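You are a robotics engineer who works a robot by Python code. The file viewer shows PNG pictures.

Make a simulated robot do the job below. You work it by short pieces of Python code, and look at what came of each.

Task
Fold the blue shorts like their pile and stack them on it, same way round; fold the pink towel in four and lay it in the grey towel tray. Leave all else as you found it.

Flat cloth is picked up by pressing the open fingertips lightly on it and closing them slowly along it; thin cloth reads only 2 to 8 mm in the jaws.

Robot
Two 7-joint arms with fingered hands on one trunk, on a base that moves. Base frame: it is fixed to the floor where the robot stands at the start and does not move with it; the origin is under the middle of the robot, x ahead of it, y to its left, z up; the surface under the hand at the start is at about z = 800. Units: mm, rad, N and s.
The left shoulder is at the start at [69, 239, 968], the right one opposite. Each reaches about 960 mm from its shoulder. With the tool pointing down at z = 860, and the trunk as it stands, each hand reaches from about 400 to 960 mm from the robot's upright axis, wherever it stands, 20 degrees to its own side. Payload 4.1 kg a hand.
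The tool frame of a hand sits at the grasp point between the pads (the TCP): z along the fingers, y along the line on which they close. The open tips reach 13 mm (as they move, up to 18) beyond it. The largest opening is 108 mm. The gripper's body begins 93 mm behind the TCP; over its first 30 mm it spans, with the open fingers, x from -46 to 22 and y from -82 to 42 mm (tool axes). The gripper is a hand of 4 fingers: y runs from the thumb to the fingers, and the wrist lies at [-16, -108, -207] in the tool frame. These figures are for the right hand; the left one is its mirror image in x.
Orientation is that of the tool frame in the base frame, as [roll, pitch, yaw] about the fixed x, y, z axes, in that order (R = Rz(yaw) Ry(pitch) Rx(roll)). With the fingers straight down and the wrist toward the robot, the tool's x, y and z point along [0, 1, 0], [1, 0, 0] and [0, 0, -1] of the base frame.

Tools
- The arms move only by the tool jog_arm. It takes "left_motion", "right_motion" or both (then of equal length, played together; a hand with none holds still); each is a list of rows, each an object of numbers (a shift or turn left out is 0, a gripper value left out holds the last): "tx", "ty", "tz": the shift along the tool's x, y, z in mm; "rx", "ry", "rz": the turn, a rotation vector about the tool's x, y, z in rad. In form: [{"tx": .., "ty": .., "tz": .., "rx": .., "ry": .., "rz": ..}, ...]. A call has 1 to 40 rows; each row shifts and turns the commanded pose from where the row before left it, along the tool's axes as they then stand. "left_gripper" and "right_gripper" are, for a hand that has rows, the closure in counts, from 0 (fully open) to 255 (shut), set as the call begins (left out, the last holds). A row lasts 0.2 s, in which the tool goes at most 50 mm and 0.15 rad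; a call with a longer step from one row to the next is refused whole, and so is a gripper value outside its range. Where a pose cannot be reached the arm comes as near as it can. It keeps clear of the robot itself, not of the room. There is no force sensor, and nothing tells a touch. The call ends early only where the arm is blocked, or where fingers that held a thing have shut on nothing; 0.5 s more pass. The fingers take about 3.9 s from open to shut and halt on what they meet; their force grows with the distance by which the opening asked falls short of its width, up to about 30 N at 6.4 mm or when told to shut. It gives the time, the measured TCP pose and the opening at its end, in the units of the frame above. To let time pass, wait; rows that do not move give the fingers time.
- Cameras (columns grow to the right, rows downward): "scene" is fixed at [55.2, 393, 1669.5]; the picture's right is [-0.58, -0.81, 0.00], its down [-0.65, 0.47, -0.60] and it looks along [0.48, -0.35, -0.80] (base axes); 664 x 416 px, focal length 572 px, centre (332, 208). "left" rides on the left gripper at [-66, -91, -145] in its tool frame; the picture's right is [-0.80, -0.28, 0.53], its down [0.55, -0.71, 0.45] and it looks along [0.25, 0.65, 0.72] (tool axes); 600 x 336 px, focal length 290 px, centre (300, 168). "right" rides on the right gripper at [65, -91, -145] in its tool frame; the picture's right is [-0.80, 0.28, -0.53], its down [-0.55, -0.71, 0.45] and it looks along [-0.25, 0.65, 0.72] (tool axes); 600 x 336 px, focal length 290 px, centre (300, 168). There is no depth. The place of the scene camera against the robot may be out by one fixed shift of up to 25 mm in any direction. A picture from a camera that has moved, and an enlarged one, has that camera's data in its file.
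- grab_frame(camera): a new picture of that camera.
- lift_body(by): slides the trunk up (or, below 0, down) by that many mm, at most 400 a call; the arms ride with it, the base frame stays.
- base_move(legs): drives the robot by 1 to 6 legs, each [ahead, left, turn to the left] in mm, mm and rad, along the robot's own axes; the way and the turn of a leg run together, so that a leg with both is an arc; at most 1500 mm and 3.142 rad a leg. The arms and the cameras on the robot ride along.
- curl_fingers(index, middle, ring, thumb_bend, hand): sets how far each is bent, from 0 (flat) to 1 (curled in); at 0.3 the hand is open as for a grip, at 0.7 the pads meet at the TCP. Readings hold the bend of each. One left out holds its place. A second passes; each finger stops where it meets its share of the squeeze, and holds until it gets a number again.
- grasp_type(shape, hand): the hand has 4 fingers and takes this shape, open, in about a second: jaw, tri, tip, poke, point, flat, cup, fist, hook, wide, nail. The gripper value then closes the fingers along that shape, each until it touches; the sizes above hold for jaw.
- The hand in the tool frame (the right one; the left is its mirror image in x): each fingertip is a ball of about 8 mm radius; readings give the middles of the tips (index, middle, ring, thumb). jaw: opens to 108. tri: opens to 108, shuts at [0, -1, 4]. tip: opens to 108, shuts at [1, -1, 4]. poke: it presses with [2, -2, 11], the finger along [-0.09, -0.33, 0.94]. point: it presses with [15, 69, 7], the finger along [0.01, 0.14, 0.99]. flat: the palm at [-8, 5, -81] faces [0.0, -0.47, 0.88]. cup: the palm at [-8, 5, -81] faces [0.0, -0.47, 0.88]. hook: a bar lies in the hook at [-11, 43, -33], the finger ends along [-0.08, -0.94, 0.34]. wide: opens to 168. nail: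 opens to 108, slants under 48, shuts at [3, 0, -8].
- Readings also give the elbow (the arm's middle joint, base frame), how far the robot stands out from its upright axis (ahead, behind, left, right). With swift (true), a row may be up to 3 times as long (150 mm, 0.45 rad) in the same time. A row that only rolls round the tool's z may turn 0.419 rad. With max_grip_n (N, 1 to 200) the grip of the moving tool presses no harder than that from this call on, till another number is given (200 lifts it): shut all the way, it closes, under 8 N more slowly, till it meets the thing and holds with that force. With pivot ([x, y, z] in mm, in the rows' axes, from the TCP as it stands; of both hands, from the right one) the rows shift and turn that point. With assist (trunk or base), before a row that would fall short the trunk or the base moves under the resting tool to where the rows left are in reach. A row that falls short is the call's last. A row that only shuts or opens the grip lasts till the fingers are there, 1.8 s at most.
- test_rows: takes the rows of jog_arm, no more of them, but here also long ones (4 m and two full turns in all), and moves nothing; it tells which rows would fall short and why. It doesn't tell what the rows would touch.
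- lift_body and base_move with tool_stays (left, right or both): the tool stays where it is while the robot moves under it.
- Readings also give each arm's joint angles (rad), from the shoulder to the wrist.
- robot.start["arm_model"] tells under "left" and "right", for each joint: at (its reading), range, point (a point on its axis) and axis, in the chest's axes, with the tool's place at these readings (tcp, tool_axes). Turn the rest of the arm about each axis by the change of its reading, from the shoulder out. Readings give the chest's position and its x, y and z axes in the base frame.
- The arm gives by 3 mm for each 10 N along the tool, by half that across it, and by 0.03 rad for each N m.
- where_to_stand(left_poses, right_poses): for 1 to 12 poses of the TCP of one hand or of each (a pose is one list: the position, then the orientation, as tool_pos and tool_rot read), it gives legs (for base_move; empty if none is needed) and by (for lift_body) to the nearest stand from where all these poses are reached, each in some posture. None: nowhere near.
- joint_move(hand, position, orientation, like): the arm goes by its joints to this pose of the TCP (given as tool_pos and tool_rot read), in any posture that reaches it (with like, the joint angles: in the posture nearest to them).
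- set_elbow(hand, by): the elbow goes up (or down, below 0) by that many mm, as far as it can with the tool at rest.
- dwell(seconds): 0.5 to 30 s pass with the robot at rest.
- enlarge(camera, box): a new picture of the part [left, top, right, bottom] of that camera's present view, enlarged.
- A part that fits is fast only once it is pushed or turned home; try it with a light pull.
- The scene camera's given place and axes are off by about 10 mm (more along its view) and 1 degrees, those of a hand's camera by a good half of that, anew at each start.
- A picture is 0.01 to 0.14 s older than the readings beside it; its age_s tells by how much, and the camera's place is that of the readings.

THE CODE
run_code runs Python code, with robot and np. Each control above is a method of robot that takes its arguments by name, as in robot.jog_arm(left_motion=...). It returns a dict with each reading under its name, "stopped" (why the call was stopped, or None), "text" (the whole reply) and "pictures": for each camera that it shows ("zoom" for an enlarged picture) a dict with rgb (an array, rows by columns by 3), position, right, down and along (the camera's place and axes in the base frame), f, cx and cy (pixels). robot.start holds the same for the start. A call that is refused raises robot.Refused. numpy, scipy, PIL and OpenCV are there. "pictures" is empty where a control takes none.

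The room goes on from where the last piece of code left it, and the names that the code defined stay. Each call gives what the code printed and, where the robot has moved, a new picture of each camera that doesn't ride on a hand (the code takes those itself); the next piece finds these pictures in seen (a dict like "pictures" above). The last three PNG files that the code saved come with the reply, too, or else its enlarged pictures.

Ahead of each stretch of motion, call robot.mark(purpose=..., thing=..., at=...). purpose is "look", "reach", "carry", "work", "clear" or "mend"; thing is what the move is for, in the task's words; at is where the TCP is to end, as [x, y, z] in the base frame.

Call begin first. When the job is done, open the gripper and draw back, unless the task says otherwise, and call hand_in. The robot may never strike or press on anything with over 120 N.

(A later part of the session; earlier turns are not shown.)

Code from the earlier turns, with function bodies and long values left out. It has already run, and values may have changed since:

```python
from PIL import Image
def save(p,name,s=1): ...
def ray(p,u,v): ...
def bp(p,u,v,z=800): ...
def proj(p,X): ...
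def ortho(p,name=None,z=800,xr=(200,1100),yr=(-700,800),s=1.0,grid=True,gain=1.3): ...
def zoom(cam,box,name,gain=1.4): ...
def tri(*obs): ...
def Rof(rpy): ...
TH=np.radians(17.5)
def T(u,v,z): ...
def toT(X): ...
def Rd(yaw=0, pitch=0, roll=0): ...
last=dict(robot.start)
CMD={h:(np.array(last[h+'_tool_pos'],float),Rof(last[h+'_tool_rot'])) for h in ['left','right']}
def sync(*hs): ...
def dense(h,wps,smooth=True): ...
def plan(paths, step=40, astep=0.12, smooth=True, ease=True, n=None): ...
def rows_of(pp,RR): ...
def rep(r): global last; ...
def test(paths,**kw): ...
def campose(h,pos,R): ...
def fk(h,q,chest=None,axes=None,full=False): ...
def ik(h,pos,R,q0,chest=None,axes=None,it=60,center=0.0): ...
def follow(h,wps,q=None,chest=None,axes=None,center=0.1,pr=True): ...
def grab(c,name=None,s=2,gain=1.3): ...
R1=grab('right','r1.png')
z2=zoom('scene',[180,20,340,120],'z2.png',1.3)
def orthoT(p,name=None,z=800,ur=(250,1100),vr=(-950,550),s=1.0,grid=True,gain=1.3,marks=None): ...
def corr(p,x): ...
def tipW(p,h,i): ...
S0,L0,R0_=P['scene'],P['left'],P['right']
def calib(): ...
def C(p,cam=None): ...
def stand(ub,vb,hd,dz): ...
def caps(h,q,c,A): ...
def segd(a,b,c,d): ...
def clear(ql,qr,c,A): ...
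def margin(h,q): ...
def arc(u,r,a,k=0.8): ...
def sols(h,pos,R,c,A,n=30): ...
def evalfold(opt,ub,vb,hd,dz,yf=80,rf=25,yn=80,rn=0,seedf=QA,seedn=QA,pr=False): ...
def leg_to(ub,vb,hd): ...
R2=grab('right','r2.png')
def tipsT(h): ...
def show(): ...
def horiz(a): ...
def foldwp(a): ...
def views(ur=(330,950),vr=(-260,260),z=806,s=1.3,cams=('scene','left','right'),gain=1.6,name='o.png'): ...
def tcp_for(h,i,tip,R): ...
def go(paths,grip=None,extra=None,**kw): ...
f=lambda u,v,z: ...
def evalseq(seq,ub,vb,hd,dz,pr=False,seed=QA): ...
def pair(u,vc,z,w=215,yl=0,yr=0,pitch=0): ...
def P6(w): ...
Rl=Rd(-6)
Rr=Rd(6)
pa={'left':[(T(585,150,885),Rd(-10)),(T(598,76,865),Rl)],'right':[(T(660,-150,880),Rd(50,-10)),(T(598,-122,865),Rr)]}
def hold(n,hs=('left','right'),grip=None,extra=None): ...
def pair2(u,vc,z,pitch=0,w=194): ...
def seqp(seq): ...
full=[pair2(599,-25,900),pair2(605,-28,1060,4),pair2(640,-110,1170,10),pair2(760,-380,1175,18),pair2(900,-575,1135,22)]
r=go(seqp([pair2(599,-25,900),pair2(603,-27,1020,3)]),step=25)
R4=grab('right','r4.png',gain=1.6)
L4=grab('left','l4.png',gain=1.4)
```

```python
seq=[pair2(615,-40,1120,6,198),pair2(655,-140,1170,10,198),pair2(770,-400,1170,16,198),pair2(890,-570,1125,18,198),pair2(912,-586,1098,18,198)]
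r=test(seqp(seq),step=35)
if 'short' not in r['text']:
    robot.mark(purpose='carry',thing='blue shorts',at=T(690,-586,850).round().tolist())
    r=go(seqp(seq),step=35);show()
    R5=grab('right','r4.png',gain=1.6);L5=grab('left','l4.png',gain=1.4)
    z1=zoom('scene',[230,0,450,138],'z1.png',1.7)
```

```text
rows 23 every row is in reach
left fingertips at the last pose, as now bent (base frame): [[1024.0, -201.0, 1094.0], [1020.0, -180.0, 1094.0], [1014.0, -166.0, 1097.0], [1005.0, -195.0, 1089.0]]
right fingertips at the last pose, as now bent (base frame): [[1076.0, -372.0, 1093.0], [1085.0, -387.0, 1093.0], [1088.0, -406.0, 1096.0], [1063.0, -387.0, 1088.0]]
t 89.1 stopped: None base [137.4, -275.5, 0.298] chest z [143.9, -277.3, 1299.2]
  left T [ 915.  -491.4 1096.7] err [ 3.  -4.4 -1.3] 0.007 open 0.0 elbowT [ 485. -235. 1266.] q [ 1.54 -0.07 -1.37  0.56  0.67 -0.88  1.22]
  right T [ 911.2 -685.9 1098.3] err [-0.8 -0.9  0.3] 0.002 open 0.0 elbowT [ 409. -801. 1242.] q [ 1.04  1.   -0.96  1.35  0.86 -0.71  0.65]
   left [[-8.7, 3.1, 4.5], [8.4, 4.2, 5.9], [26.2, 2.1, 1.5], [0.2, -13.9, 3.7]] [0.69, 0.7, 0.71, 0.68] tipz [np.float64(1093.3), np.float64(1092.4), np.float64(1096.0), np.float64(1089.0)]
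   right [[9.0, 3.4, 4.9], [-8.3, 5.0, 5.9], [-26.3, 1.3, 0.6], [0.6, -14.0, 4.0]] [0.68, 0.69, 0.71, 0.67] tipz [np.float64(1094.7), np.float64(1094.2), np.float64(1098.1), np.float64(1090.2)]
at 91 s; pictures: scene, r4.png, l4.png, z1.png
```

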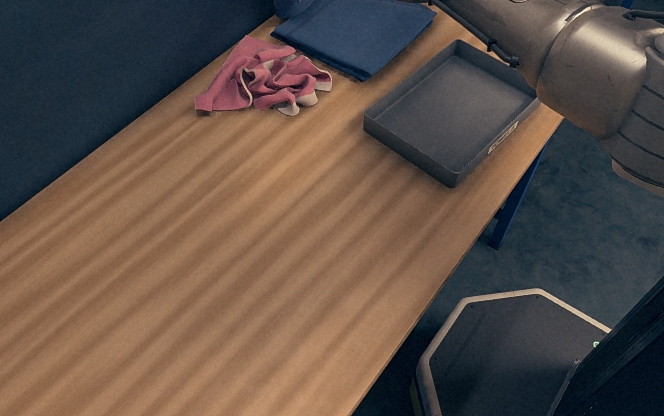

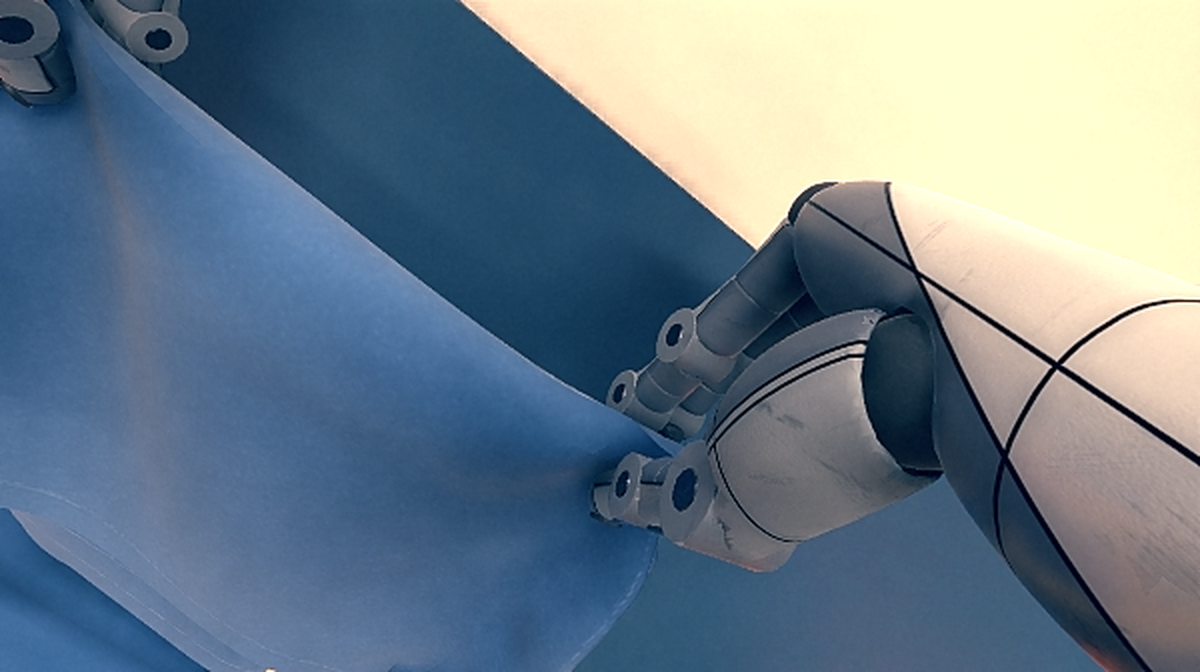

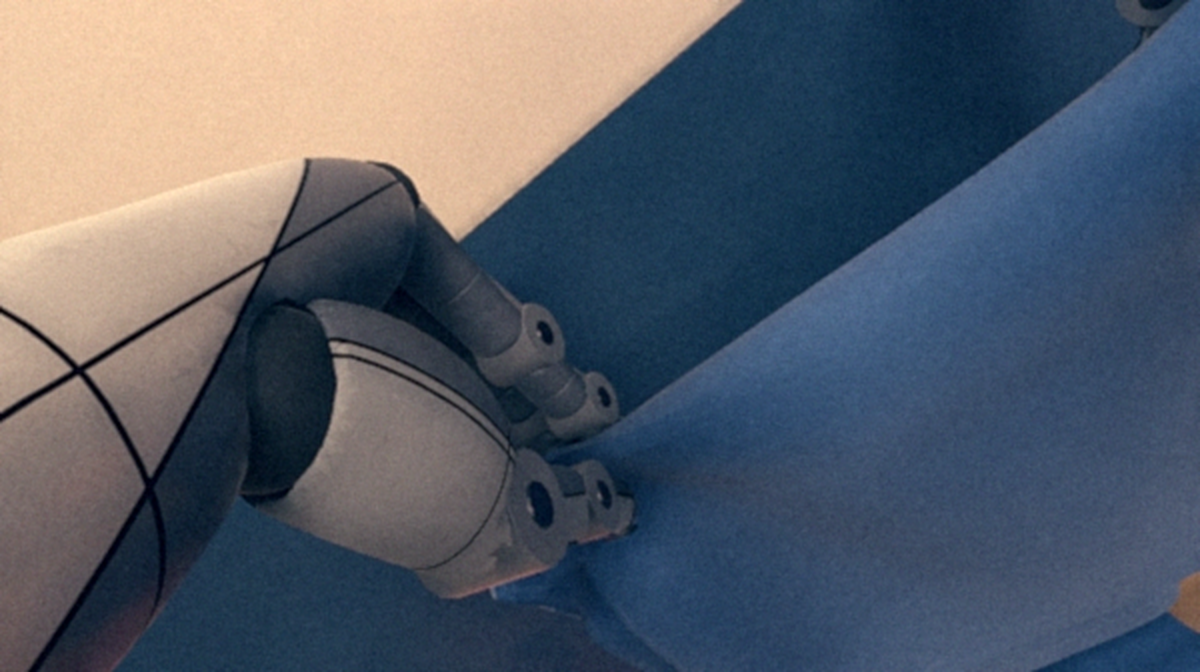

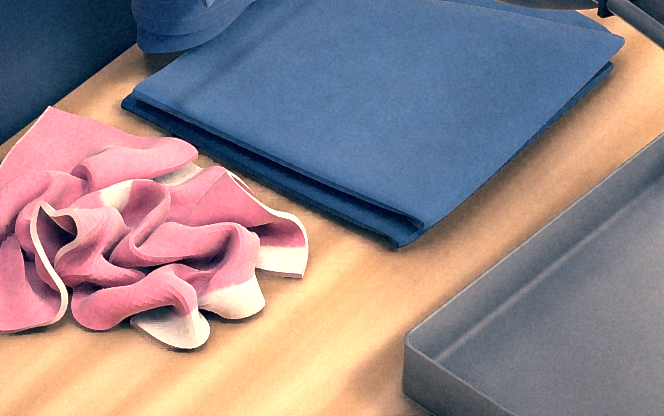

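```python
seq=[pair2(900,-586,1074,18,198),pair2(860,-586,1040,20,198),pair2(788,-586,975,22,198),pair2(728,-586,905,24,198),pair2(703,-586,868,25,198)]
r=test(seqp(seq),step=22)
if 'short' not in r['text']:
    r=go(seqp(seq),step=22);show()
    R5=grab('right','r4.png',gain=1.6);L5=grab('left','l4.png',gain=1.4)
    o=views(s=1.0,z=835,ur=(550,1050),vr=(-850,-330))
```

```text
rows 16 every row is in reach
left fingertips at the last pose, as now bent (base frame): [[825.0, -263.0, 864.0], [822.0, -245.0, 864.0], [815.0, -229.0, 867.0], [807.0, -258.0, 858.0]]
right fingertips at the last pose, as now bent (base frame): [[878.0, -434.0, 864.0], [886.0, -449.0, 863.0], [888.0, -468.0, 866.0], [866.0, -449.0, 857.0]]
t 94.6 stopped: None base [137.5, -275.5, 0.298] chest z [141.6, -278.1, 1297.9]
  left T [ 703.4 -490.3  868. ] err [ 0.4 -3.3 -0. ] 0.004 open 0.0 elbowT [ 460. -136. 1111.] q [ 1.09  0.07 -1.69  1.26 -0.03 -1.28  1.92]
  right T [ 702.4 -686.   867.4] err [-0.6 -1.  -0.6] 0.003 open 0.0 elbowT [ 201. -832. 1056.] q [ 0.18  0.9  -0.61  1.7  -0.07 -0.48  1.08]
   left [[-9.8, 3.4, 4.8], [8.4, 4.2, 5.9], [26.2, 2.1, 1.5], [0.2, -13.9, 3.7]] [0.69, 0.7, 0.71, 0.68] tipz [np.float64(865.0), np.float64(864.4), np.float64(867.6), np.float64(858.8)]
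   right [[9.0, 3.4, 4.9], [-8.3, 5.0, 5.9], [-26.3, 1.3, 0.6], [0.6, -14.0, 4.0]] [0.68, 0.69, 0.71, 0.67] tipz [np.float64(864.4), np.float64(864.1), np.float64(867.4), np.float64(857.9)]
at 95 s; pictures: scene, r4.png, l4.png, o.png
```

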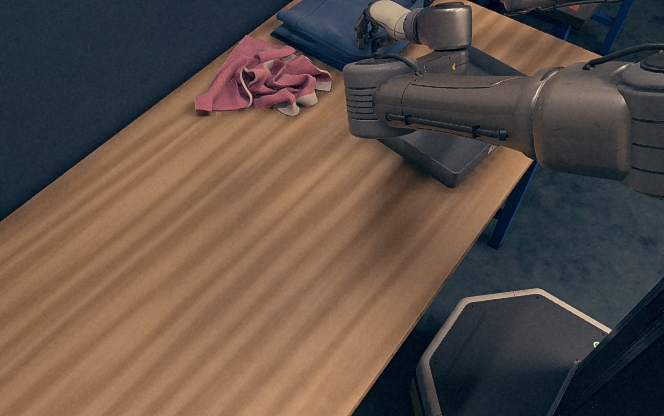

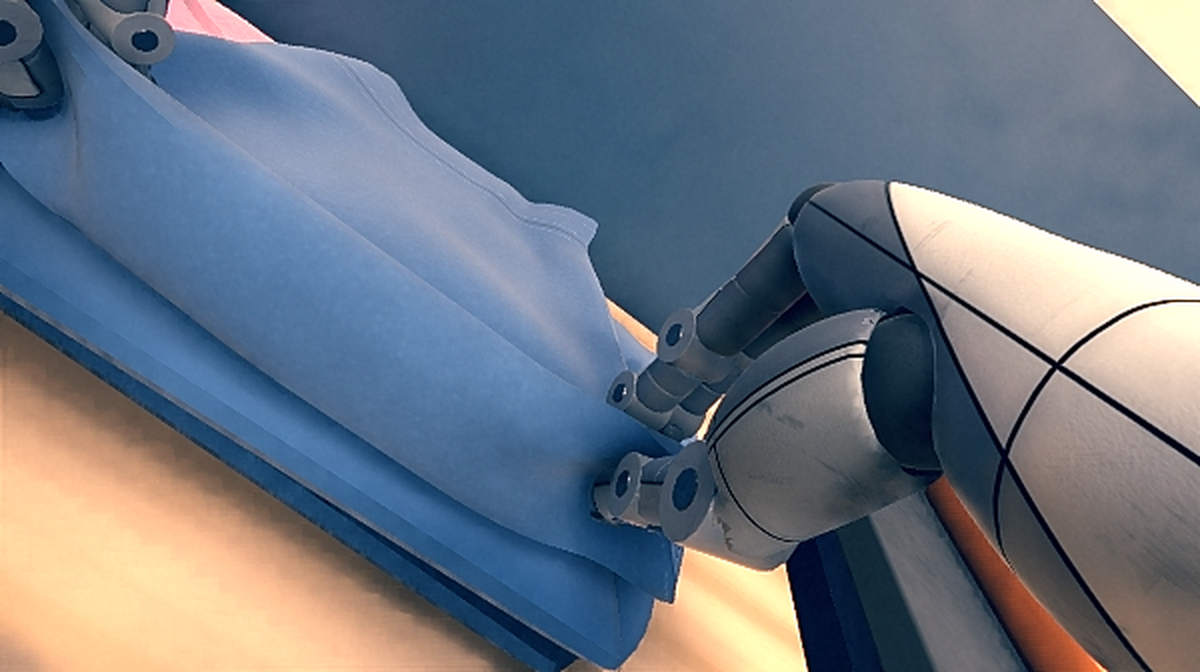

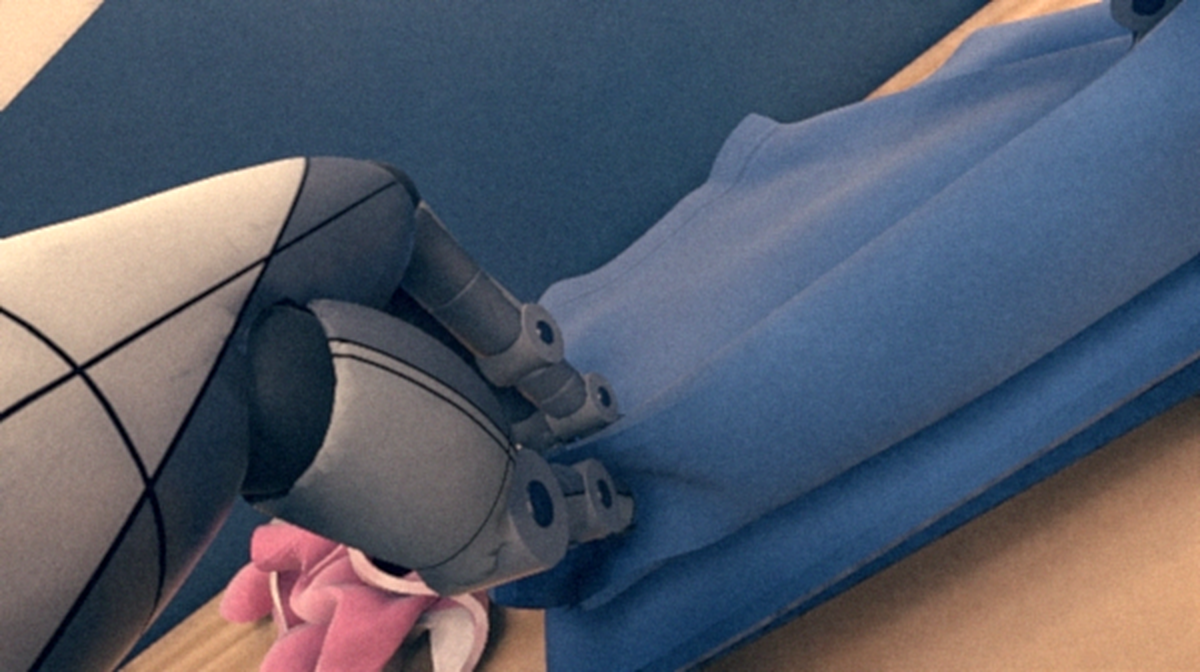

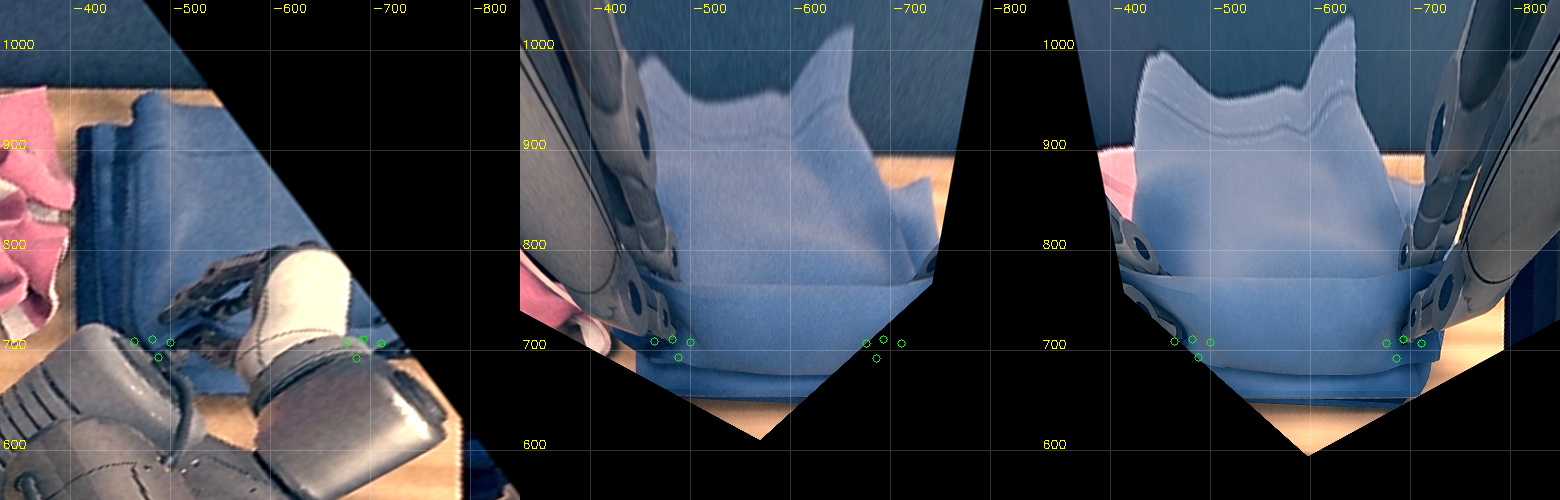

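```python
r=go(seqp([pair2(680,-579,852,26,198)]),step=10);show()
robot.mark(purpose='clear',thing='blue shorts',at=T(640,-579,930).round().tolist())
r=go(seqp([pair2(660,-579,860,14,198)]),grip={'left':120,'right':120},n=9,ease=False);show()
r=go(seqp([pair2(650,-579,900,10,205),pair2(620,-579,960,5,230)]),step=25);show()
R5=grab('right','r4.png',gain=1.6);L5=grab('left','l4.png',gain=1.4)
o=views(s=1.0,z=835,ur=(550,1050),vr=(-850,-330))
```

```text
t 95.9 stopped: None base [137.6, -275.5, 0.298] chest z [140.9, -278.2, 1298.0]
  left T [ 681.4 -483.7  854.8] err [ 1.4 -3.7  2.8] 0.008 open 0.0 elbowT [ 452. -127. 1095.] q [ 1.04  0.08 -1.72  1.3  -0.1  -1.32  1.96]
  right T [ 680.6 -679.4  855.2] err [ 0.6 -1.4  3.2] 0.007 open 0.0 elbowT [ 175. -821. 1037.] q [ 0.1   0.85 -0.56  1.72 -0.16 -0.45  1.08]
   left [[-10.3, 5.2, 5.2], [8.8, 5.0, 5.9], [26.6, 2.9, 1.1], [0.4, -13.4, 4.2]] [0.68, 0.7, 0.71, 0.69] tipz [np.float64(852.5), np.float64(851.7), np.float64(855.0), np.float64(845.1)]
   right [[9.1, 5.6, 5.1], [-7.6, 6.2, 5.7], [-26.3, 1.3, 0.6], [0.6, -14.0, 4.0]] [0.68, 0.69, 0.71, 0.68] tipz [np.float64(853.2), np.float64(852.8), np.float64(855.1), np.float64(845.4)]
t 98.6 stopped: None base [137.5, -275.5, 0.298] chest z [141.8, -278.2, 1298.2]
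  left T [ 660.8 -481.6  859.1] err [ 0.8 -1.6 -0.9] 0.007 open 57.4 elbowT [ 462. -120. 1110.] q [ 1.08  0.11 -1.63  1.42  0.14 -1.34  1.82]
  right T [ 658.9 -680.2  859.4] err [-1.1 -2.2 -0.6] 0.002 open 57.7 elbowT [ 206. -862. 1101.] q [ 0.23  1.04 -0.75  1.85  0.13 -0.65  1.07]
   left [[-7.0, 37.1, 4.8], [9.6, 35.5, 5.0], [28.3, 37.2, 0.8], [3.8, -37.0, 2.4]] [0.49, 0.49, 0.49, 0.48] tipz [np.float64(863.4), np.float64(862.9), np.float64(867.5), np.float64(847.8)]
   right [[8.1, 35.7, 4.0], [-10.2, 35.1, 4.8], [-28.1, 36.6, 0.9], [-3.8, -37.7, 2.9]] [0.49, 0.49, 0.49, 0.49] tipz [np.float64(864.2), np.float64(863.2), np.float64(867.4), np.float64(847.5)]
t 100.3 stopped: None base [137.4, -275.5, 0.298] chest z [141.9, -278.2, 1299.3]
  left T [ 620.3 -465.6  959.4] err [ 0.3 -1.6 -0.6] 0.006 open 57.4 elbowT [ 490.  -94. 1156.] q [ 1.18  0.21 -1.46  1.76  0.4  -1.58  1.71]
  right T [ 619.1 -696.7  958.7] err [-0.9 -2.7 -1.3] 0.007 open 57.7 elbowT [ 211. -908. 1214.] q [ 0.34  1.35 -0.77  2.14  0.51 -0.84  1.05]
   left [[-7.8, 36.6, 3.1], [9.6, 35.5, 5.0], [28.3, 37.2, 0.8], [3.8, -37.0, 2.4]] [0.49, 0.49, 0.49, 0.48] tipz [np.float64(959.6), np.float64(957.7), np.float64(962.1), np.float64(953.7)]
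   right [[8.1, 35.7, 4.0], [-10.2, 35.1, 4.8], [-28.1, 36.6, 0.9], [-3.8, -37.7, 2.9]] [0.49, 0.49, 0.49, 0.49] tipz [np.float64(957.8), np.float64(957.0), np.float64(961.1), np.float64(952.5)]
at 100 s; pictures: scene, r4.png, l4.png, o.png
```

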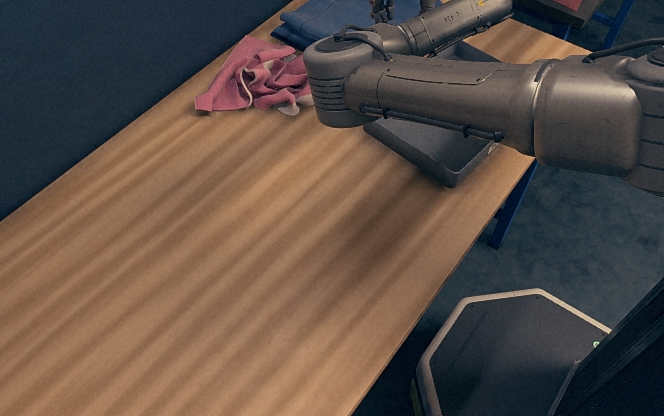

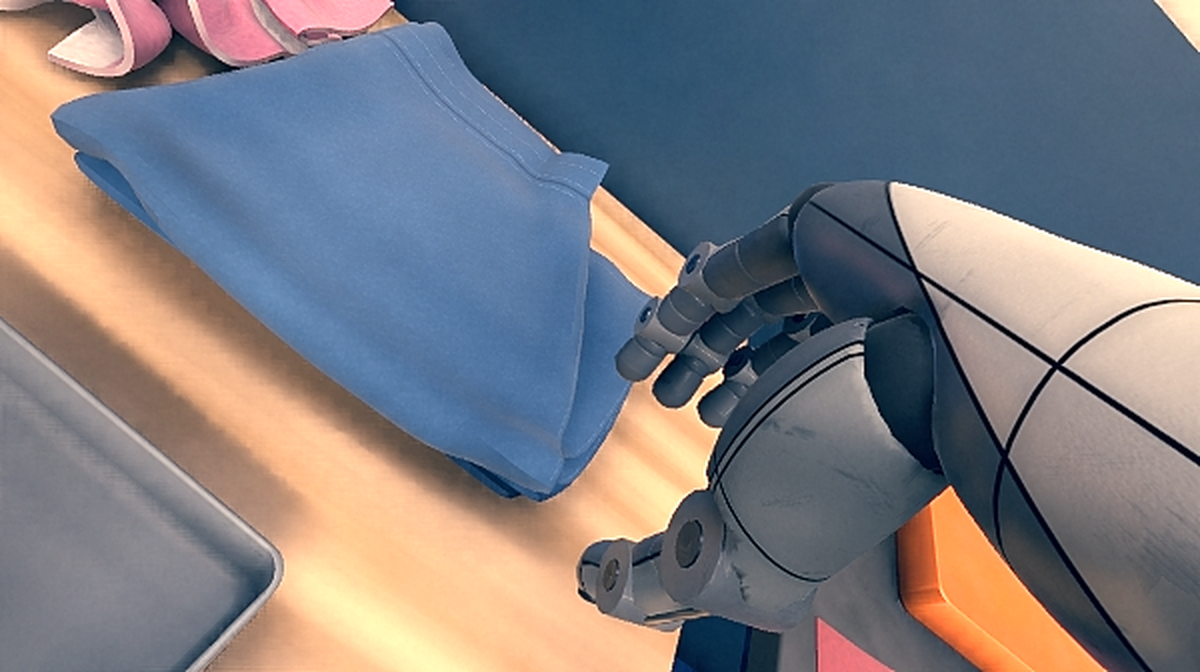

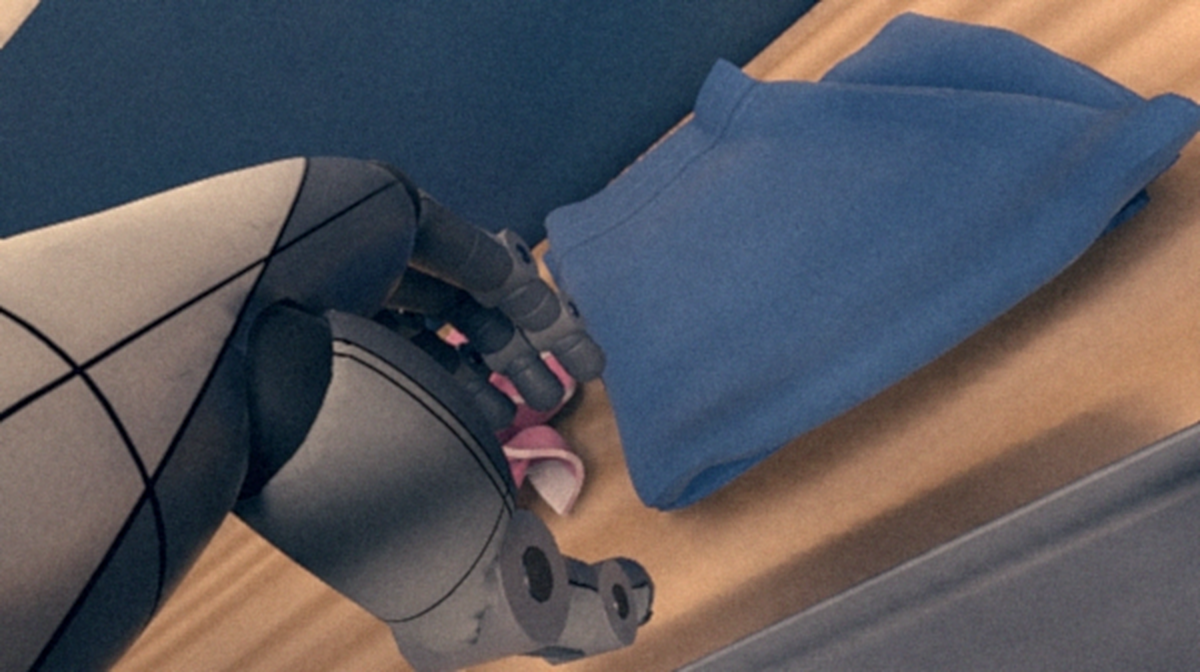

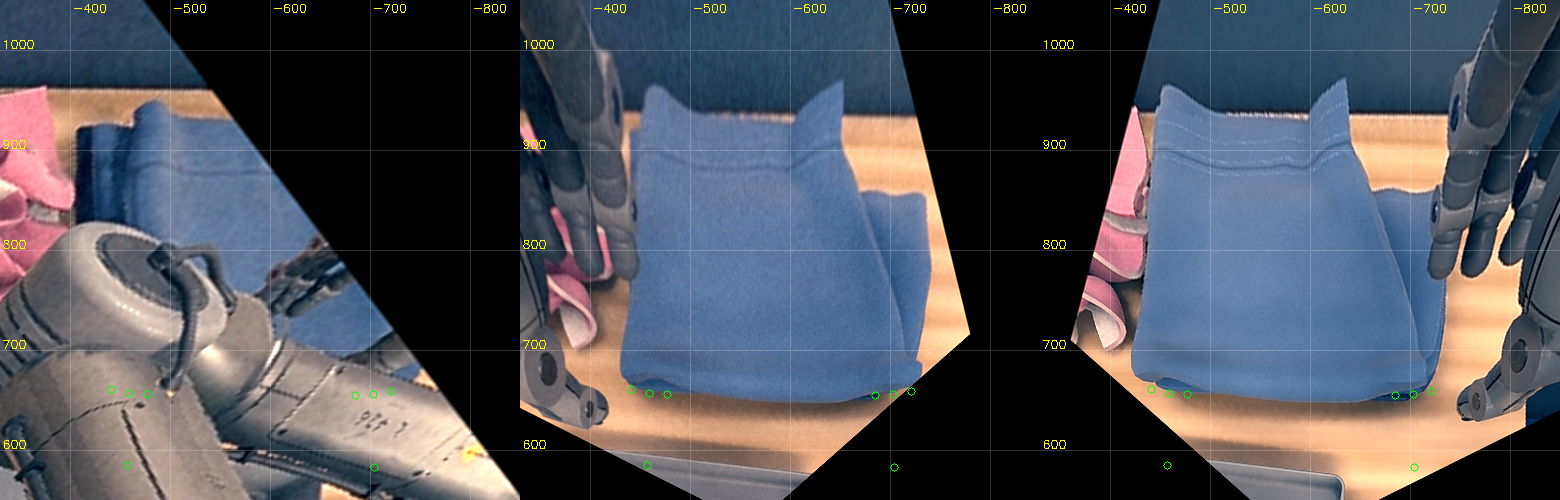

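```python
def zoom2(cam,box,name,gain=1.3,s=2):
    r=robot.enlarge(camera=cam,box=box); p=r['pictures']['zoom']; p['cam']=cam
    im=Image.fromarray(np.clip(np.asarray(p['rgb']).astype(float)*gain,0,255).astype(np.uint8))
    im.resize((im.width*s,im.height*s),Image.LANCZOS).save(name);return p
zt1=zoom2('scene',[185,28,325,122],'z1.png')
im=Image.fromarray(np.clip(z2['rgb']*1.3,0,255).astype(np.uint8));im.resize((1328,832),Image.LANCZOS).save('z2.png')
z2['cam']='scene'
orthoT(C(z2),'o.png',z=815,ur=(680,1030),vr=(-470,-100),s=2.5,gain=1.3)
```

```text
at 100 s; pictures: z1.png, z2.png, o.png
```

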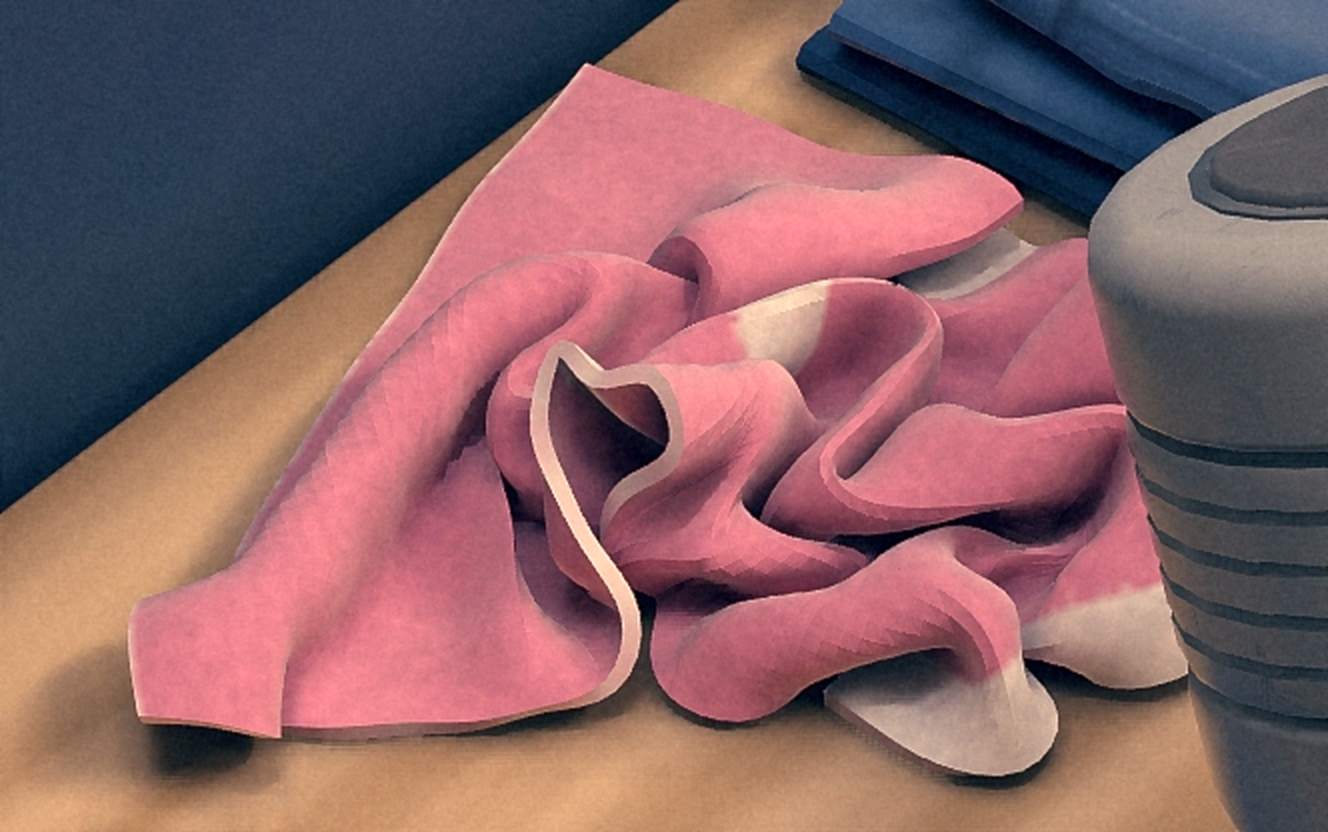

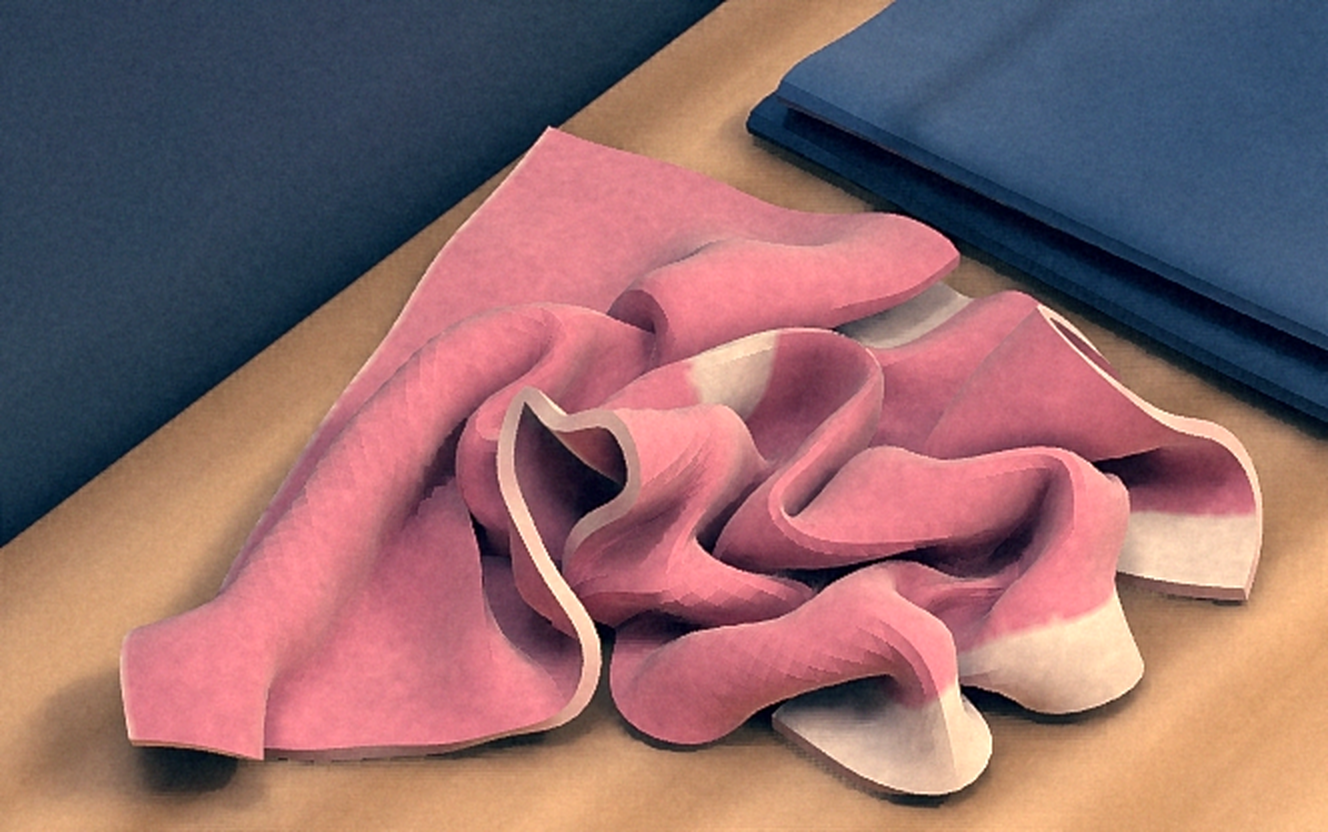

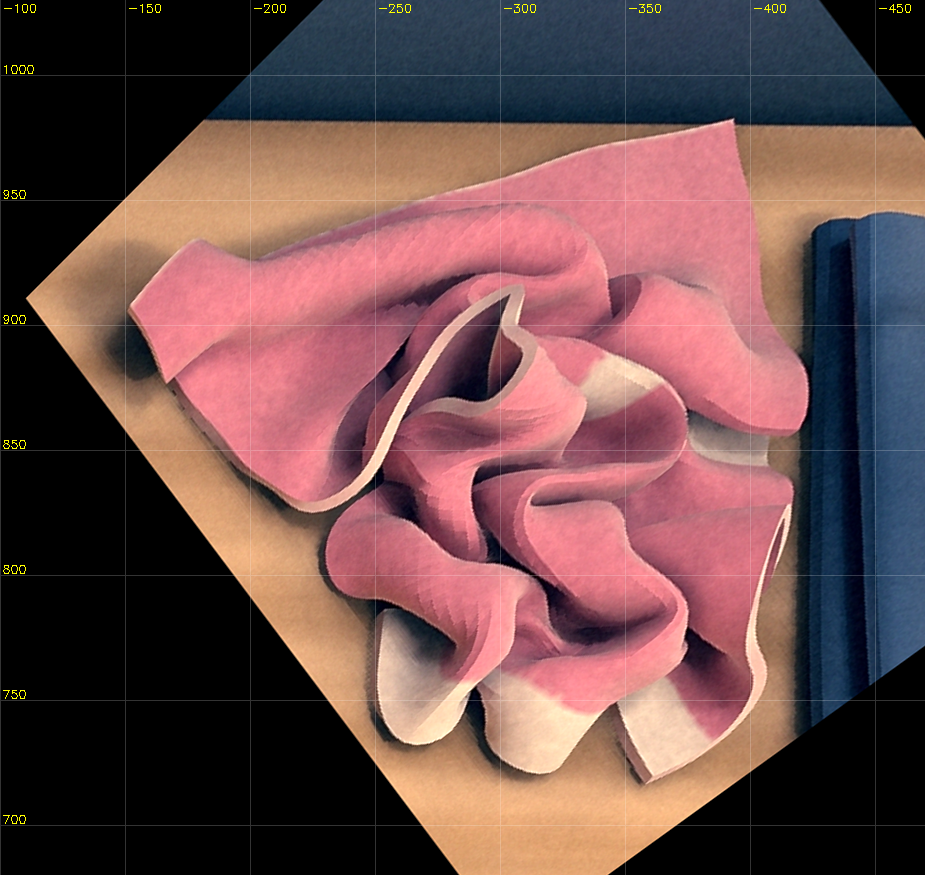

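```python
L4['cam']='left';R4['cam']='right'
def tr(*obs):
    X,e=tri(*[(C(p),u/2,v/2) for p,u,v in obs]); return toT(X).round(1),e
print('A',tr((zt1,138,717),(L4,806,103)))
print('A long',tr((zt1,280,736),(L4,849,106)))
print('A short',tr((zt1,135,605),(L4,808,77)))
print('A R0',tr((zt1,138,717),(R0_,602,210)))
print('A long R0',tr((zt1,280,736),(R0_,615,247)))
print('C',tr((z2,1245,598),(R1,40,243)))
def crop(p,box,name,s=8,gain=1.4):
    im=Image.fromarray(np.clip(np.asarray(p['rgb']).astype(float)*gain,0,255).astype(np.uint8)).crop(box)
    im.resize((im.width*s,im.height*s),Image.BICUBIC).save(name)
crop(L4,(390,0,570,75),'c1.png',7);crop(R0_,(285,90,385,220),'c2.png',7)
```

```text
A (array([ 901.2, -147.2,  822.8]), [0.1, 0.1])
A long (array([ 882. , -170.4,  808.3]), [0.9, 0.9])
A short (array([ 918.5, -165.3,  830.6]), [2.5, 2.5])
A R0 (array([ 899. , -146.5,  826.2]), [1.3, 1.3])
A long R0 (array([ 884.3, -173.2,  807. ]), [0.8, 0.8])
C (array([ 724.2, -368. ,  804.2]), [0.1, 0.1])
at 100 s; pictures: c1.png, c2.png
```

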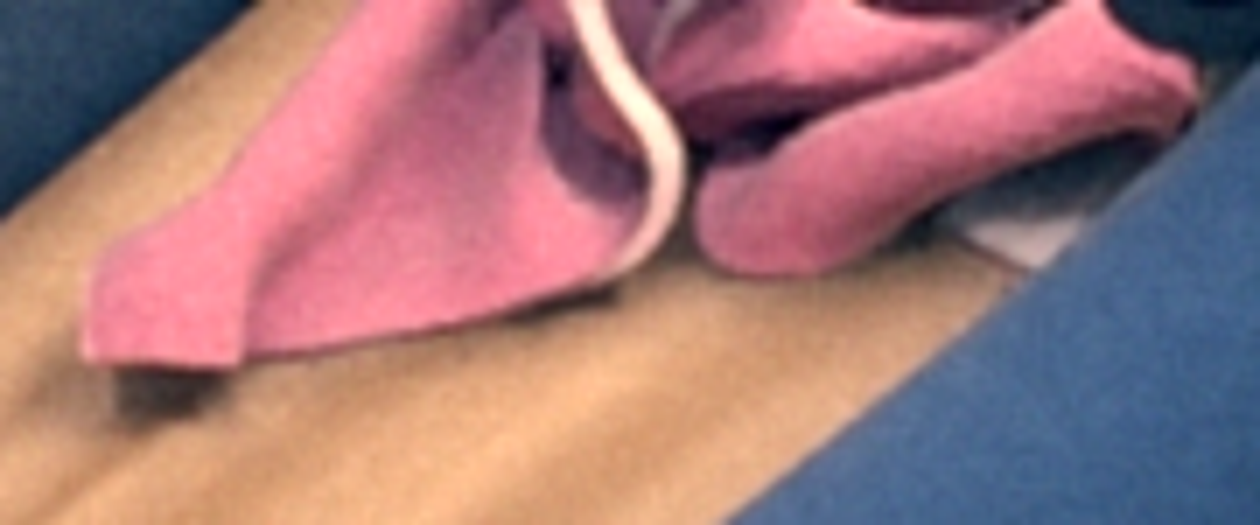

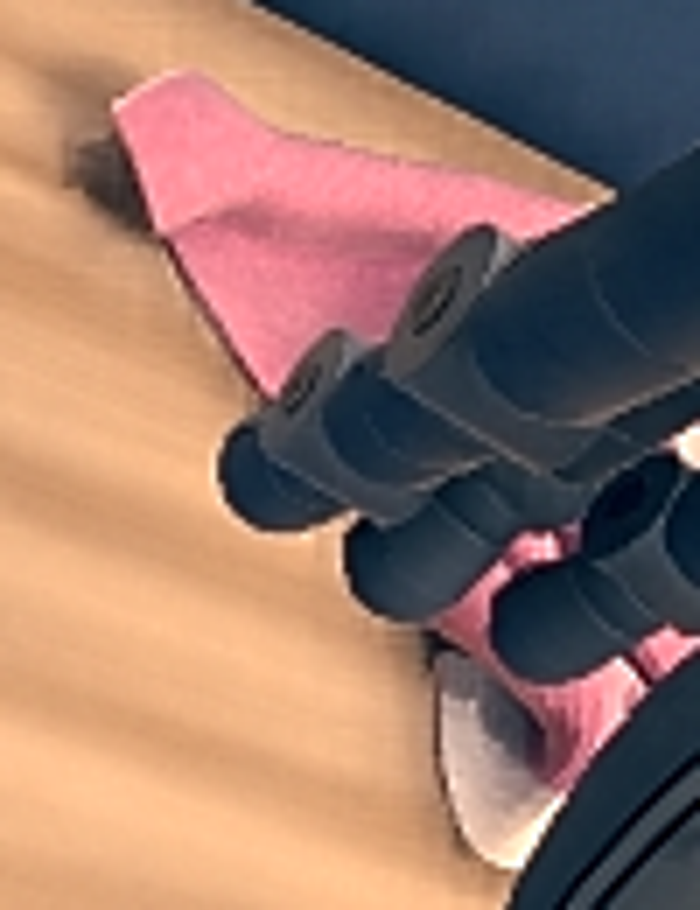

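```python
def pairy(u,v,z,psi,w,pitch=0,sp=0):
    a=np.radians(psi); n=np.array([-np.sin(a),np.cos(a)])*w/2
    return {'left':(T(u+n[0],v+n[1],z),Rd(psi-sp,pitch)),'right':(T(u-n[0],v-n[1],z),Rd(psi+sp,pitch))}
def mk(psi,F):
    d=np.array([np.cos(np.radians(psi)),np.sin(np.radians(psi))]);F=np.array(F)
    return [{'left':(T(915,-175,817),Rd(0,5)),'right':(T(700,-500,950),Rd(0,5))},
     {'left':(T(790,20,850),Rd(10,5)),'right':(T(885,-215,817),Rd(20,0))},
     pairy(740,-90,1100,0,250,15),pairy(*F,1310,psi,250,25),pairy(*(F-250*d),1050,psi,250,10),pairy(*(F-120*d),930,psi,250,0),pairy(*F,825,psi,250,0),
     pairy(*(F-125*d),900,0,250,0),pairy(*(F-125*d),817,psi+90,185,0,5),pairy(*(F-125*d),1020,psi+90,185,0,5)]
for ub,vb,dz in [(50,-304,200),(85,-304,250),(85,-200,250),(85,-120,250),(100,-150,280),(100,-150,330)]:
    for psi in (-45,-55):
        print(ub,vb,dz,psi,evalseq(mk(psi,(730,-130)),ub,vb,0,dz))
print(evalseq(mk(-45,(730,-130)),90,-170,0,270,pr=True))
print(last['stands out'])
S3=grab('scene');S3['cam']='scene'
for z in (250,300,350): print('base',z,toT(bp(C(S3),465,297,z)).round(),toT(bp(C(S3),420,360,z)).round(),toT(bp(C(S3),540,290,z)).round())
for z in (300,500,800): print('column',z,toT(bp(C(S3),580,362,z)).round(),toT(bp(C(S3),660,283,z)).round())
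```

```text
50 -304 200 -45 (13, 26, 0.02, 0.65)
50 -304 200 -55 (12, 27, 0.02, 0.65)
85 -304 250 -45 (80, 27, 0.02, 0.85)
85 -304 250 -55 (45, 27, 0.02, 0.85)
85 -200 250 -45 (85, 25, 0.02, 0.97)
85 -200 250 -55 (41, 27, 0.02, 0.97)
85 -120 250 -45 (51, 17, 0.02, 0.72)
85 -120 250 -55 (48, 24, 0.02, 0.72)
100 -150 280 -45 (77, 17, 0.02, 0.85)
100 -150 280 -55 (50, 25, 0.02, 0.85)
100 -150 330 -45 (21, 27, 0.02, 0.61)
100 -150 330 -55 (300, -22, 0.02, 0.61)
226 [([1.07, 0.17, -1.19, 0.87, 0.41, -0.93, 1.19], [520.0, 42.0, 1067.0]), ([0.66, 1.31, -0.97, 2.19, 0.55, -1.07, 1.25], [330.0, -753.0, 1173.0])]
104 [([0.75, 0.71, -1.05, 1.75, 0.29, -1.31, 1.36], [437.0, 267.0, 1041.0]), ([1.06, 0.42, -1.24, 1.15, 0.72, -0.83, 0.79], [522.0, -473.0, 1082.0])]
76 [([0.94, 1.03, -0.85, 2.26, 0.56, -1.51, 1.28], [438.0, 341.0, 1164.0]), ([1.18, 0.67, -1.06, 2.13, 0.49, -1.73, 1.45], [529.0, -550.0, 1164.0])]
76 [([1.34, 1.03, -0.72, 1.79, 1.42, -0.99, 0.31], [481.0, 308.0, 1284.0]), ([2.32, 0.66, -1.65, 2.1, 1.59, -1.97, 2.46], [449.0, -426.0, 1545.0])]
61 [([0.59, 1.58, -0.66, 2.29, 1.44, -0.65, 0.16], [269.0, 441.0, 1261.0]), ([2.61, -0.06, -1.79, 2.05, 2.03, -1.28, 2.98], [357.0, -154.0, 1513.0])]
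77 [([0.8, 1.04, -0.91, 1.96, 1.11, -0.95, 0.25], [408.0, 355.0, 1132.0]), ([1.74, 0.29, -1.81, 2.16, 1.31, -1.67, 2.98], [564.0, -352.0, 1307.0])]
76 [([0.88, 0.67, -1.03, 1.48, 1.02, -0.84, 0.14], [474.0, 242.0, 1070.0]), ([1.45, 0.45, -1.94, 1.97, 0.94, -1.58, 2.79], [564.0, -446.0, 1211.0])]
76 [([0.46, 1.0, -0.82, 2.29, 0.42, -1.41, 1.18], [329.0, 367.0, 1056.0]), ([1.54, 0.59, -1.92, 2.14, 0.62, -1.32, 2.19], [560.0, -487.0, 1260.0])]
27 [([0.33, 0.55, -0.95, 2.17, -0.06, -1.99, 1.69], [310.0, 240.0, 925.0]), ([1.45, 0.5, -2.03, 1.65, 0.46, -0.44, 1.45], [562.0, -467.0, 1216.0])]
19 [([1.54, 1.07, -1.67, 2.49, 1.03, -1.79, 2.58], [483.0, 299.0, 1320.0]), ([1.91, 0.66, -2.05, 1.93, 0.93, -0.42, 1.3], [536.0, -471.0, 1403.0])]
(75, 19, 0.02, 0.87)
[650.0, 290.0, 310.0, 680.0]
base 250 [ 302. -424.  250.] [ 309. -198.  250.] [ 146. -566.  250.]
base 300 [ 298. -395.  300.] [ 304. -178.  300.] [ 148. -533.  300.]
base 350 [ 294. -367.  350.] [ 300. -158.  350.] [ 149. -499.  350.]
column 300 [ -14. -408.  300.] [-103. -745.  300.]
column 500 [  15. -293.  500.] [ -60. -581.  500.]
column 800 [  60. -121.  800.] [   4. -334.  800.]
at 100 s; pictures: none, as the robot has not moved
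```

```python
obs=[(R1,1060,0),(R1,1200,148),(R2,1124,0),(R2,1200,155),(R4,1020,0),(R4,1200,200),(L4,163,0),(L4,0,190),(R0_,1145,0),(R0_,1200,65)]
A_=[];b_=[]
for p,u,v in obs:
    o,d=ray(C(p),u/2,v/2);o=toT(o);d=toT(d);n=np.array([d[2],-d[0]]);n/=np.linalg.norm(n);A_.append(n);b_.append(n@o[[0,2]])
x=np.linalg.lstsq(np.array(A_),np.array(b_),rcond=None)[0];print('wall line u,z',x,(np.array(A_)@x-b_).round(1))
print('B',toT(bp(C(zt1),585/2,65/2,805)).round(),toT(bp(C(zt1),585/2,65/2,810)).round())
def lw(u,v,z,*a): return (T(u,v,z),Rd(*a))
seqY=[{'left':lw(735,-372,817,15),'right':lw(955,-362,818,80,4,-22)},
 {'left':lw(680,-230,1000,10,10),'right':lw(860,-400,1000,45,10,-10)},
 pairy(560,0,1150,0,430,10),pairy(520,20,1080,0,430,0),pairy(760,20,950,0,430,0),pairy(560,20,830,0,430,25),
 {'left':lw(550,330,920,0),'right':lw(630,20,817,88)},{'left':lw(550,330,920,0),'right':lw(600,-100,1120,88)},
 {'left':lw(550,330,920,0),'right':lw(495,-360,1070,84)},{'left':lw(550,330,920,0),'right':lw(470,-570,835,84,20)}]
for ub,vb,hd,dz in [(50,-304,0,200),(90,-304,0,200),(70,-304,15,200),(70,-304,15,260),(80,-304,12,260),(60,-304,22,260),(70,-250,15,260),(70,-304,20,330)]:
    print(ub,vb,hd,dz,evalseq(seqY,ub,vb,hd,dz))
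print(evalseq(seqY,70,-304,15,260,pr=True))
```

```text
wall line u,z [1011.63790988 1153.3510259 ] [-0.8  0.   0.4 -0.6 -0.3 -1.2  0.9  1.3 -0.4  0.7]
B [ 991. -402.  805.] [ 987. -397.  810.]
50 -304 0 200 (32, -1, 0.02, 0.42)
90 -304 0 200 (0, 51, 0.02, 0.77)
70 -304 15 200 (48, 65, 0.02, 1.13)
70 -304 15 260 (197, 65, 0.02, 0.98)
80 -304 12 260 (193, 65, 0.02, 0.97)
60 -304 22 260 (251, 65, 0.02, 0.82)
70 -250 15 260 (109, 65, 0.02, 0.86)
70 -304 20 330 (231, 65, 0.02, 0.68)
65 [([1.07, -0.16, -1.3, 1.07, 0.33, -1.39, 1.51], [420.0, -114.0, 1039.0]), ([1.13, 0.76, -1.34, 0.98, 1.92, -0.49, -1.1], [582.0, -596.0, 1143.0])]
129 [([1.09, 0.31, -1.15, 1.94, 0.33, -1.76, 1.44], [426.0, 64.0, 1076.0]), ([1.19, 1.25, -1.39, 1.84, 0.84, -0.62, 0.7], [525.0, -742.0, 1244.0])]
252 [([0.62, 1.5, -0.36, 2.19, 1.23, -1.08, 0.66], [104.0, 333.0, 1239.0]), ([2.07, 0.81, -1.68, 2.49, 1.23, -1.61, 2.4], [542.0, -524.0, 1465.0])]
249 [([0.51, 1.55, -0.4, 2.19, 1.3, -1.08, 0.59], [81.0, 333.0, 1242.0]), ([1.98, 0.7, -1.69, 2.49, 1.25, -1.54, 2.5], [564.0, -485.0, 1428.0])]
256 [([0.94, 0.87, -0.76, 1.35, 1.03, -1.05, 0.31], [310.0, 247.0, 1123.0]), ([1.6, 0.71, -1.83, 1.85, 0.89, -1.21, 1.99], [604.0, -524.0, 1289.0])]
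256 [([0.03, 0.98, -0.44, 1.88, 0.31, -0.42, 0.65], [36.0, 256.0, 1005.0]), ([0.75, 0.39, -1.62, 2.0, -0.3, -1.99, 1.9], [491.0, -526.0, 965.0])]
258 [([0.56, 1.44, -0.82, 1.83, 1.21, -0.7, 0.37], [106.0, 331.0, 1199.0]), ([1.65, 0.2, -2.18, 1.39, 1.16, -0.06, 0.77], [571.0, -342.0, 1245.0])]
338 [([0.56, 1.44, -0.82, 1.83, 1.21, -0.7, 0.37], [106.0, 331.0, 1199.0]), ([2.12, 0.78, -1.9, 2.0, 1.92, -0.4, 0.21], [538.0, -511.0, 1473.0])]
347 [([0.56, 1.44, -0.81, 1.82, 1.21, -0.7, 0.37], [106.0, 331.0, 1199.0]), ([1.7, 1.64, -1.69, 2.49, 1.47, -0.63, 0.29], [424.0, -808.0, 1370.0])]
351 [([0.56, 1.44, -0.81, 1.82, 1.21, -0.7, 0.37], [106.0, 331.0, 1199.0]), ([0.87, 1.76, -2.12, 2.19, 0.51, 0.52, 0.1], [357.0, -863.0, 1292.0])]
(197, 65, 0.02, 0.98)
at 100 s; pictures: none, as the robot has not moved
```

```python
seqY=[{'left':lw(735,-372,817,15),'right':lw(955,-362,818,80,4,-22)},
 {'left':lw(690,-200,1000,10,5),'right':lw(860,-400,1000,45,5,-10)},
 pairy(660,-40,1130,0,430,0),pairy(620,-40,1070,0,430,0),pairy(860,-40,950,0,430,0),pairy(670,-40,830,0,430,25),
 {'left':lw(550,330,920,0),'right':lw(730,-40,817,85)},{'left':lw(550,330,920,0),'right':lw(700,-100,1100,85)},
 {'left':lw(550,330,920,0),'right':lw(495,-360,1060,84)},{'left':lw(550,330,920,0),'right':lw(470,-570,835,84,20)}]
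for ub,vb,hd,dz in [(90,-304,0,200),(90,-304,0,240),(100,-304,0,260),(80,-304,8,220),(80,-304,8,260),(70,-304,10,240),(75,-270,8,240)]:
    print(ub,vb,hd,dz,evalseq(seqY[:2],ub,vb,hd,dz),evalseq(seqY[:7],ub,vb,hd,dz),evalseq(seqY,ub,vb,hd,dz))
print(evalseq(seqY,90,-304,4,240,pr=True))
```

```text
90 -304 0 200 (0, 51, 0.07, 0.77) (0, 51, 0.03, 0.77) (0, 51, 0.03, 0.77)
90 -304 0 240 (0, 38, 0.09, 0.57) (0, 38, 0.02, 0.57) (0, 38, 0.02, 0.57)
100 -304 0 260 (0, 48, 0.09, 0.64) (0, 48, 0.03, 0.64) (0, 48, 0.03, 0.64)
80 -304 8 220 (0, 65, 0.15, 0.95) (0, 65, 0.1, 0.95) (0, 65, 0.03, 0.95)
80 -304 8 260 (0, 65, 0.19, 0.82) (0, 65, 0.1, 0.82) (0, 65, 0.02, 0.82)
70 -304 10 240 (0, 65, 0.21, 0.87) (0, 65, 0.1, 0.87) (0, 65, 0.03, 0.87)
75 -270 8 240 (0, 57, 0.15, 0.86) (0, 57, 0.12, 0.86) (0, 57, 0.03, 0.86)
63 [([0.97, 0.1, -1.22, 1.44, 0.29, -1.61, 1.59], [479.0, -79.0, 998.0]), ([1.24, 0.49, -1.33, 0.83, 1.9, -0.58, -1.16], [568.0, -582.0, 1123.0])]
135 [([1.01, 0.6, -1.0, 2.17, 0.49, -1.89, 1.48], [480.0, 99.0, 1068.0]), ([1.55, 0.99, -1.7, 1.74, 1.06, -0.59, 0.67], [531.0, -718.0, 1284.0])]
256 [([0.66, 1.49, -0.33, 2.06, 1.32, -1.32, 0.67], [252.0, 313.0, 1222.0]), ([1.83, 0.77, -1.45, 2.18, 1.23, -1.52, 1.9], [550.0, -613.0, 1369.0])]
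256 [([0.37, 1.6, -0.26, 2.2, 1.24, -1.12, 0.75], [197.0, 322.0, 1231.0]), ([1.79, 0.73, -1.55, 2.31, 1.11, -1.53, 2.09], [560.0, -604.0, 1348.0])]
256 [([0.91, 0.94, -0.7, 1.31, 1.0, -1.08, 0.39], [412.0, 214.0, 1114.0]), ([1.54, 0.53, -1.65, 1.47, 0.95, -1.12, 1.58], [584.0, -561.0, 1233.0])]
256 [([-0.01, 0.98, -0.37, 1.89, 0.14, -0.53, 0.87], [152.0, 253.0, 986.0]), ([1.18, 0.46, -1.87, 1.96, 0.03, -1.7, 2.17], [556.0, -582.0, 1085.0])]
324 [([-0.06, 1.84, -0.51, 1.95, 1.26, -0.34, 0.53], [145.0, 314.0, 1297.0]), ([1.69, -0.02, -2.49, 0.92, 0.59, 0.44, 1.51], [549.0, -365.0, 1210.0])]
344 [([-0.06, 1.85, -0.51, 1.95, 1.26, -0.34, 0.53], [145.0, 314.0, 1298.0]), ([2.24, 0.37, -2.39, 1.43, 0.43, 0.55, 1.75], [507.0, -443.0, 1453.0])]
345 [([-0.05, 1.85, -0.52, 1.95, 1.26, -0.33, 0.53], [145.0, 314.0, 1298.0]), ([2.31, 1.13, -2.55, 2.4, -0.27, 0.12, 1.91], [427.0, -719.0, 1480.0])]
353 [([-0.05, 1.85, -0.53, 1.95, 1.26, -0.33, 0.53], [146.0, 314.0, 1298.0]), ([0.65, 1.64, -1.65, 2.12, -0.03, 0.47, 0.67], [289.0, -906.0, 1228.0])]
(0, 63, 0.02, 0.83)
at 100 s; pictures: none, as the robot has not moved
```

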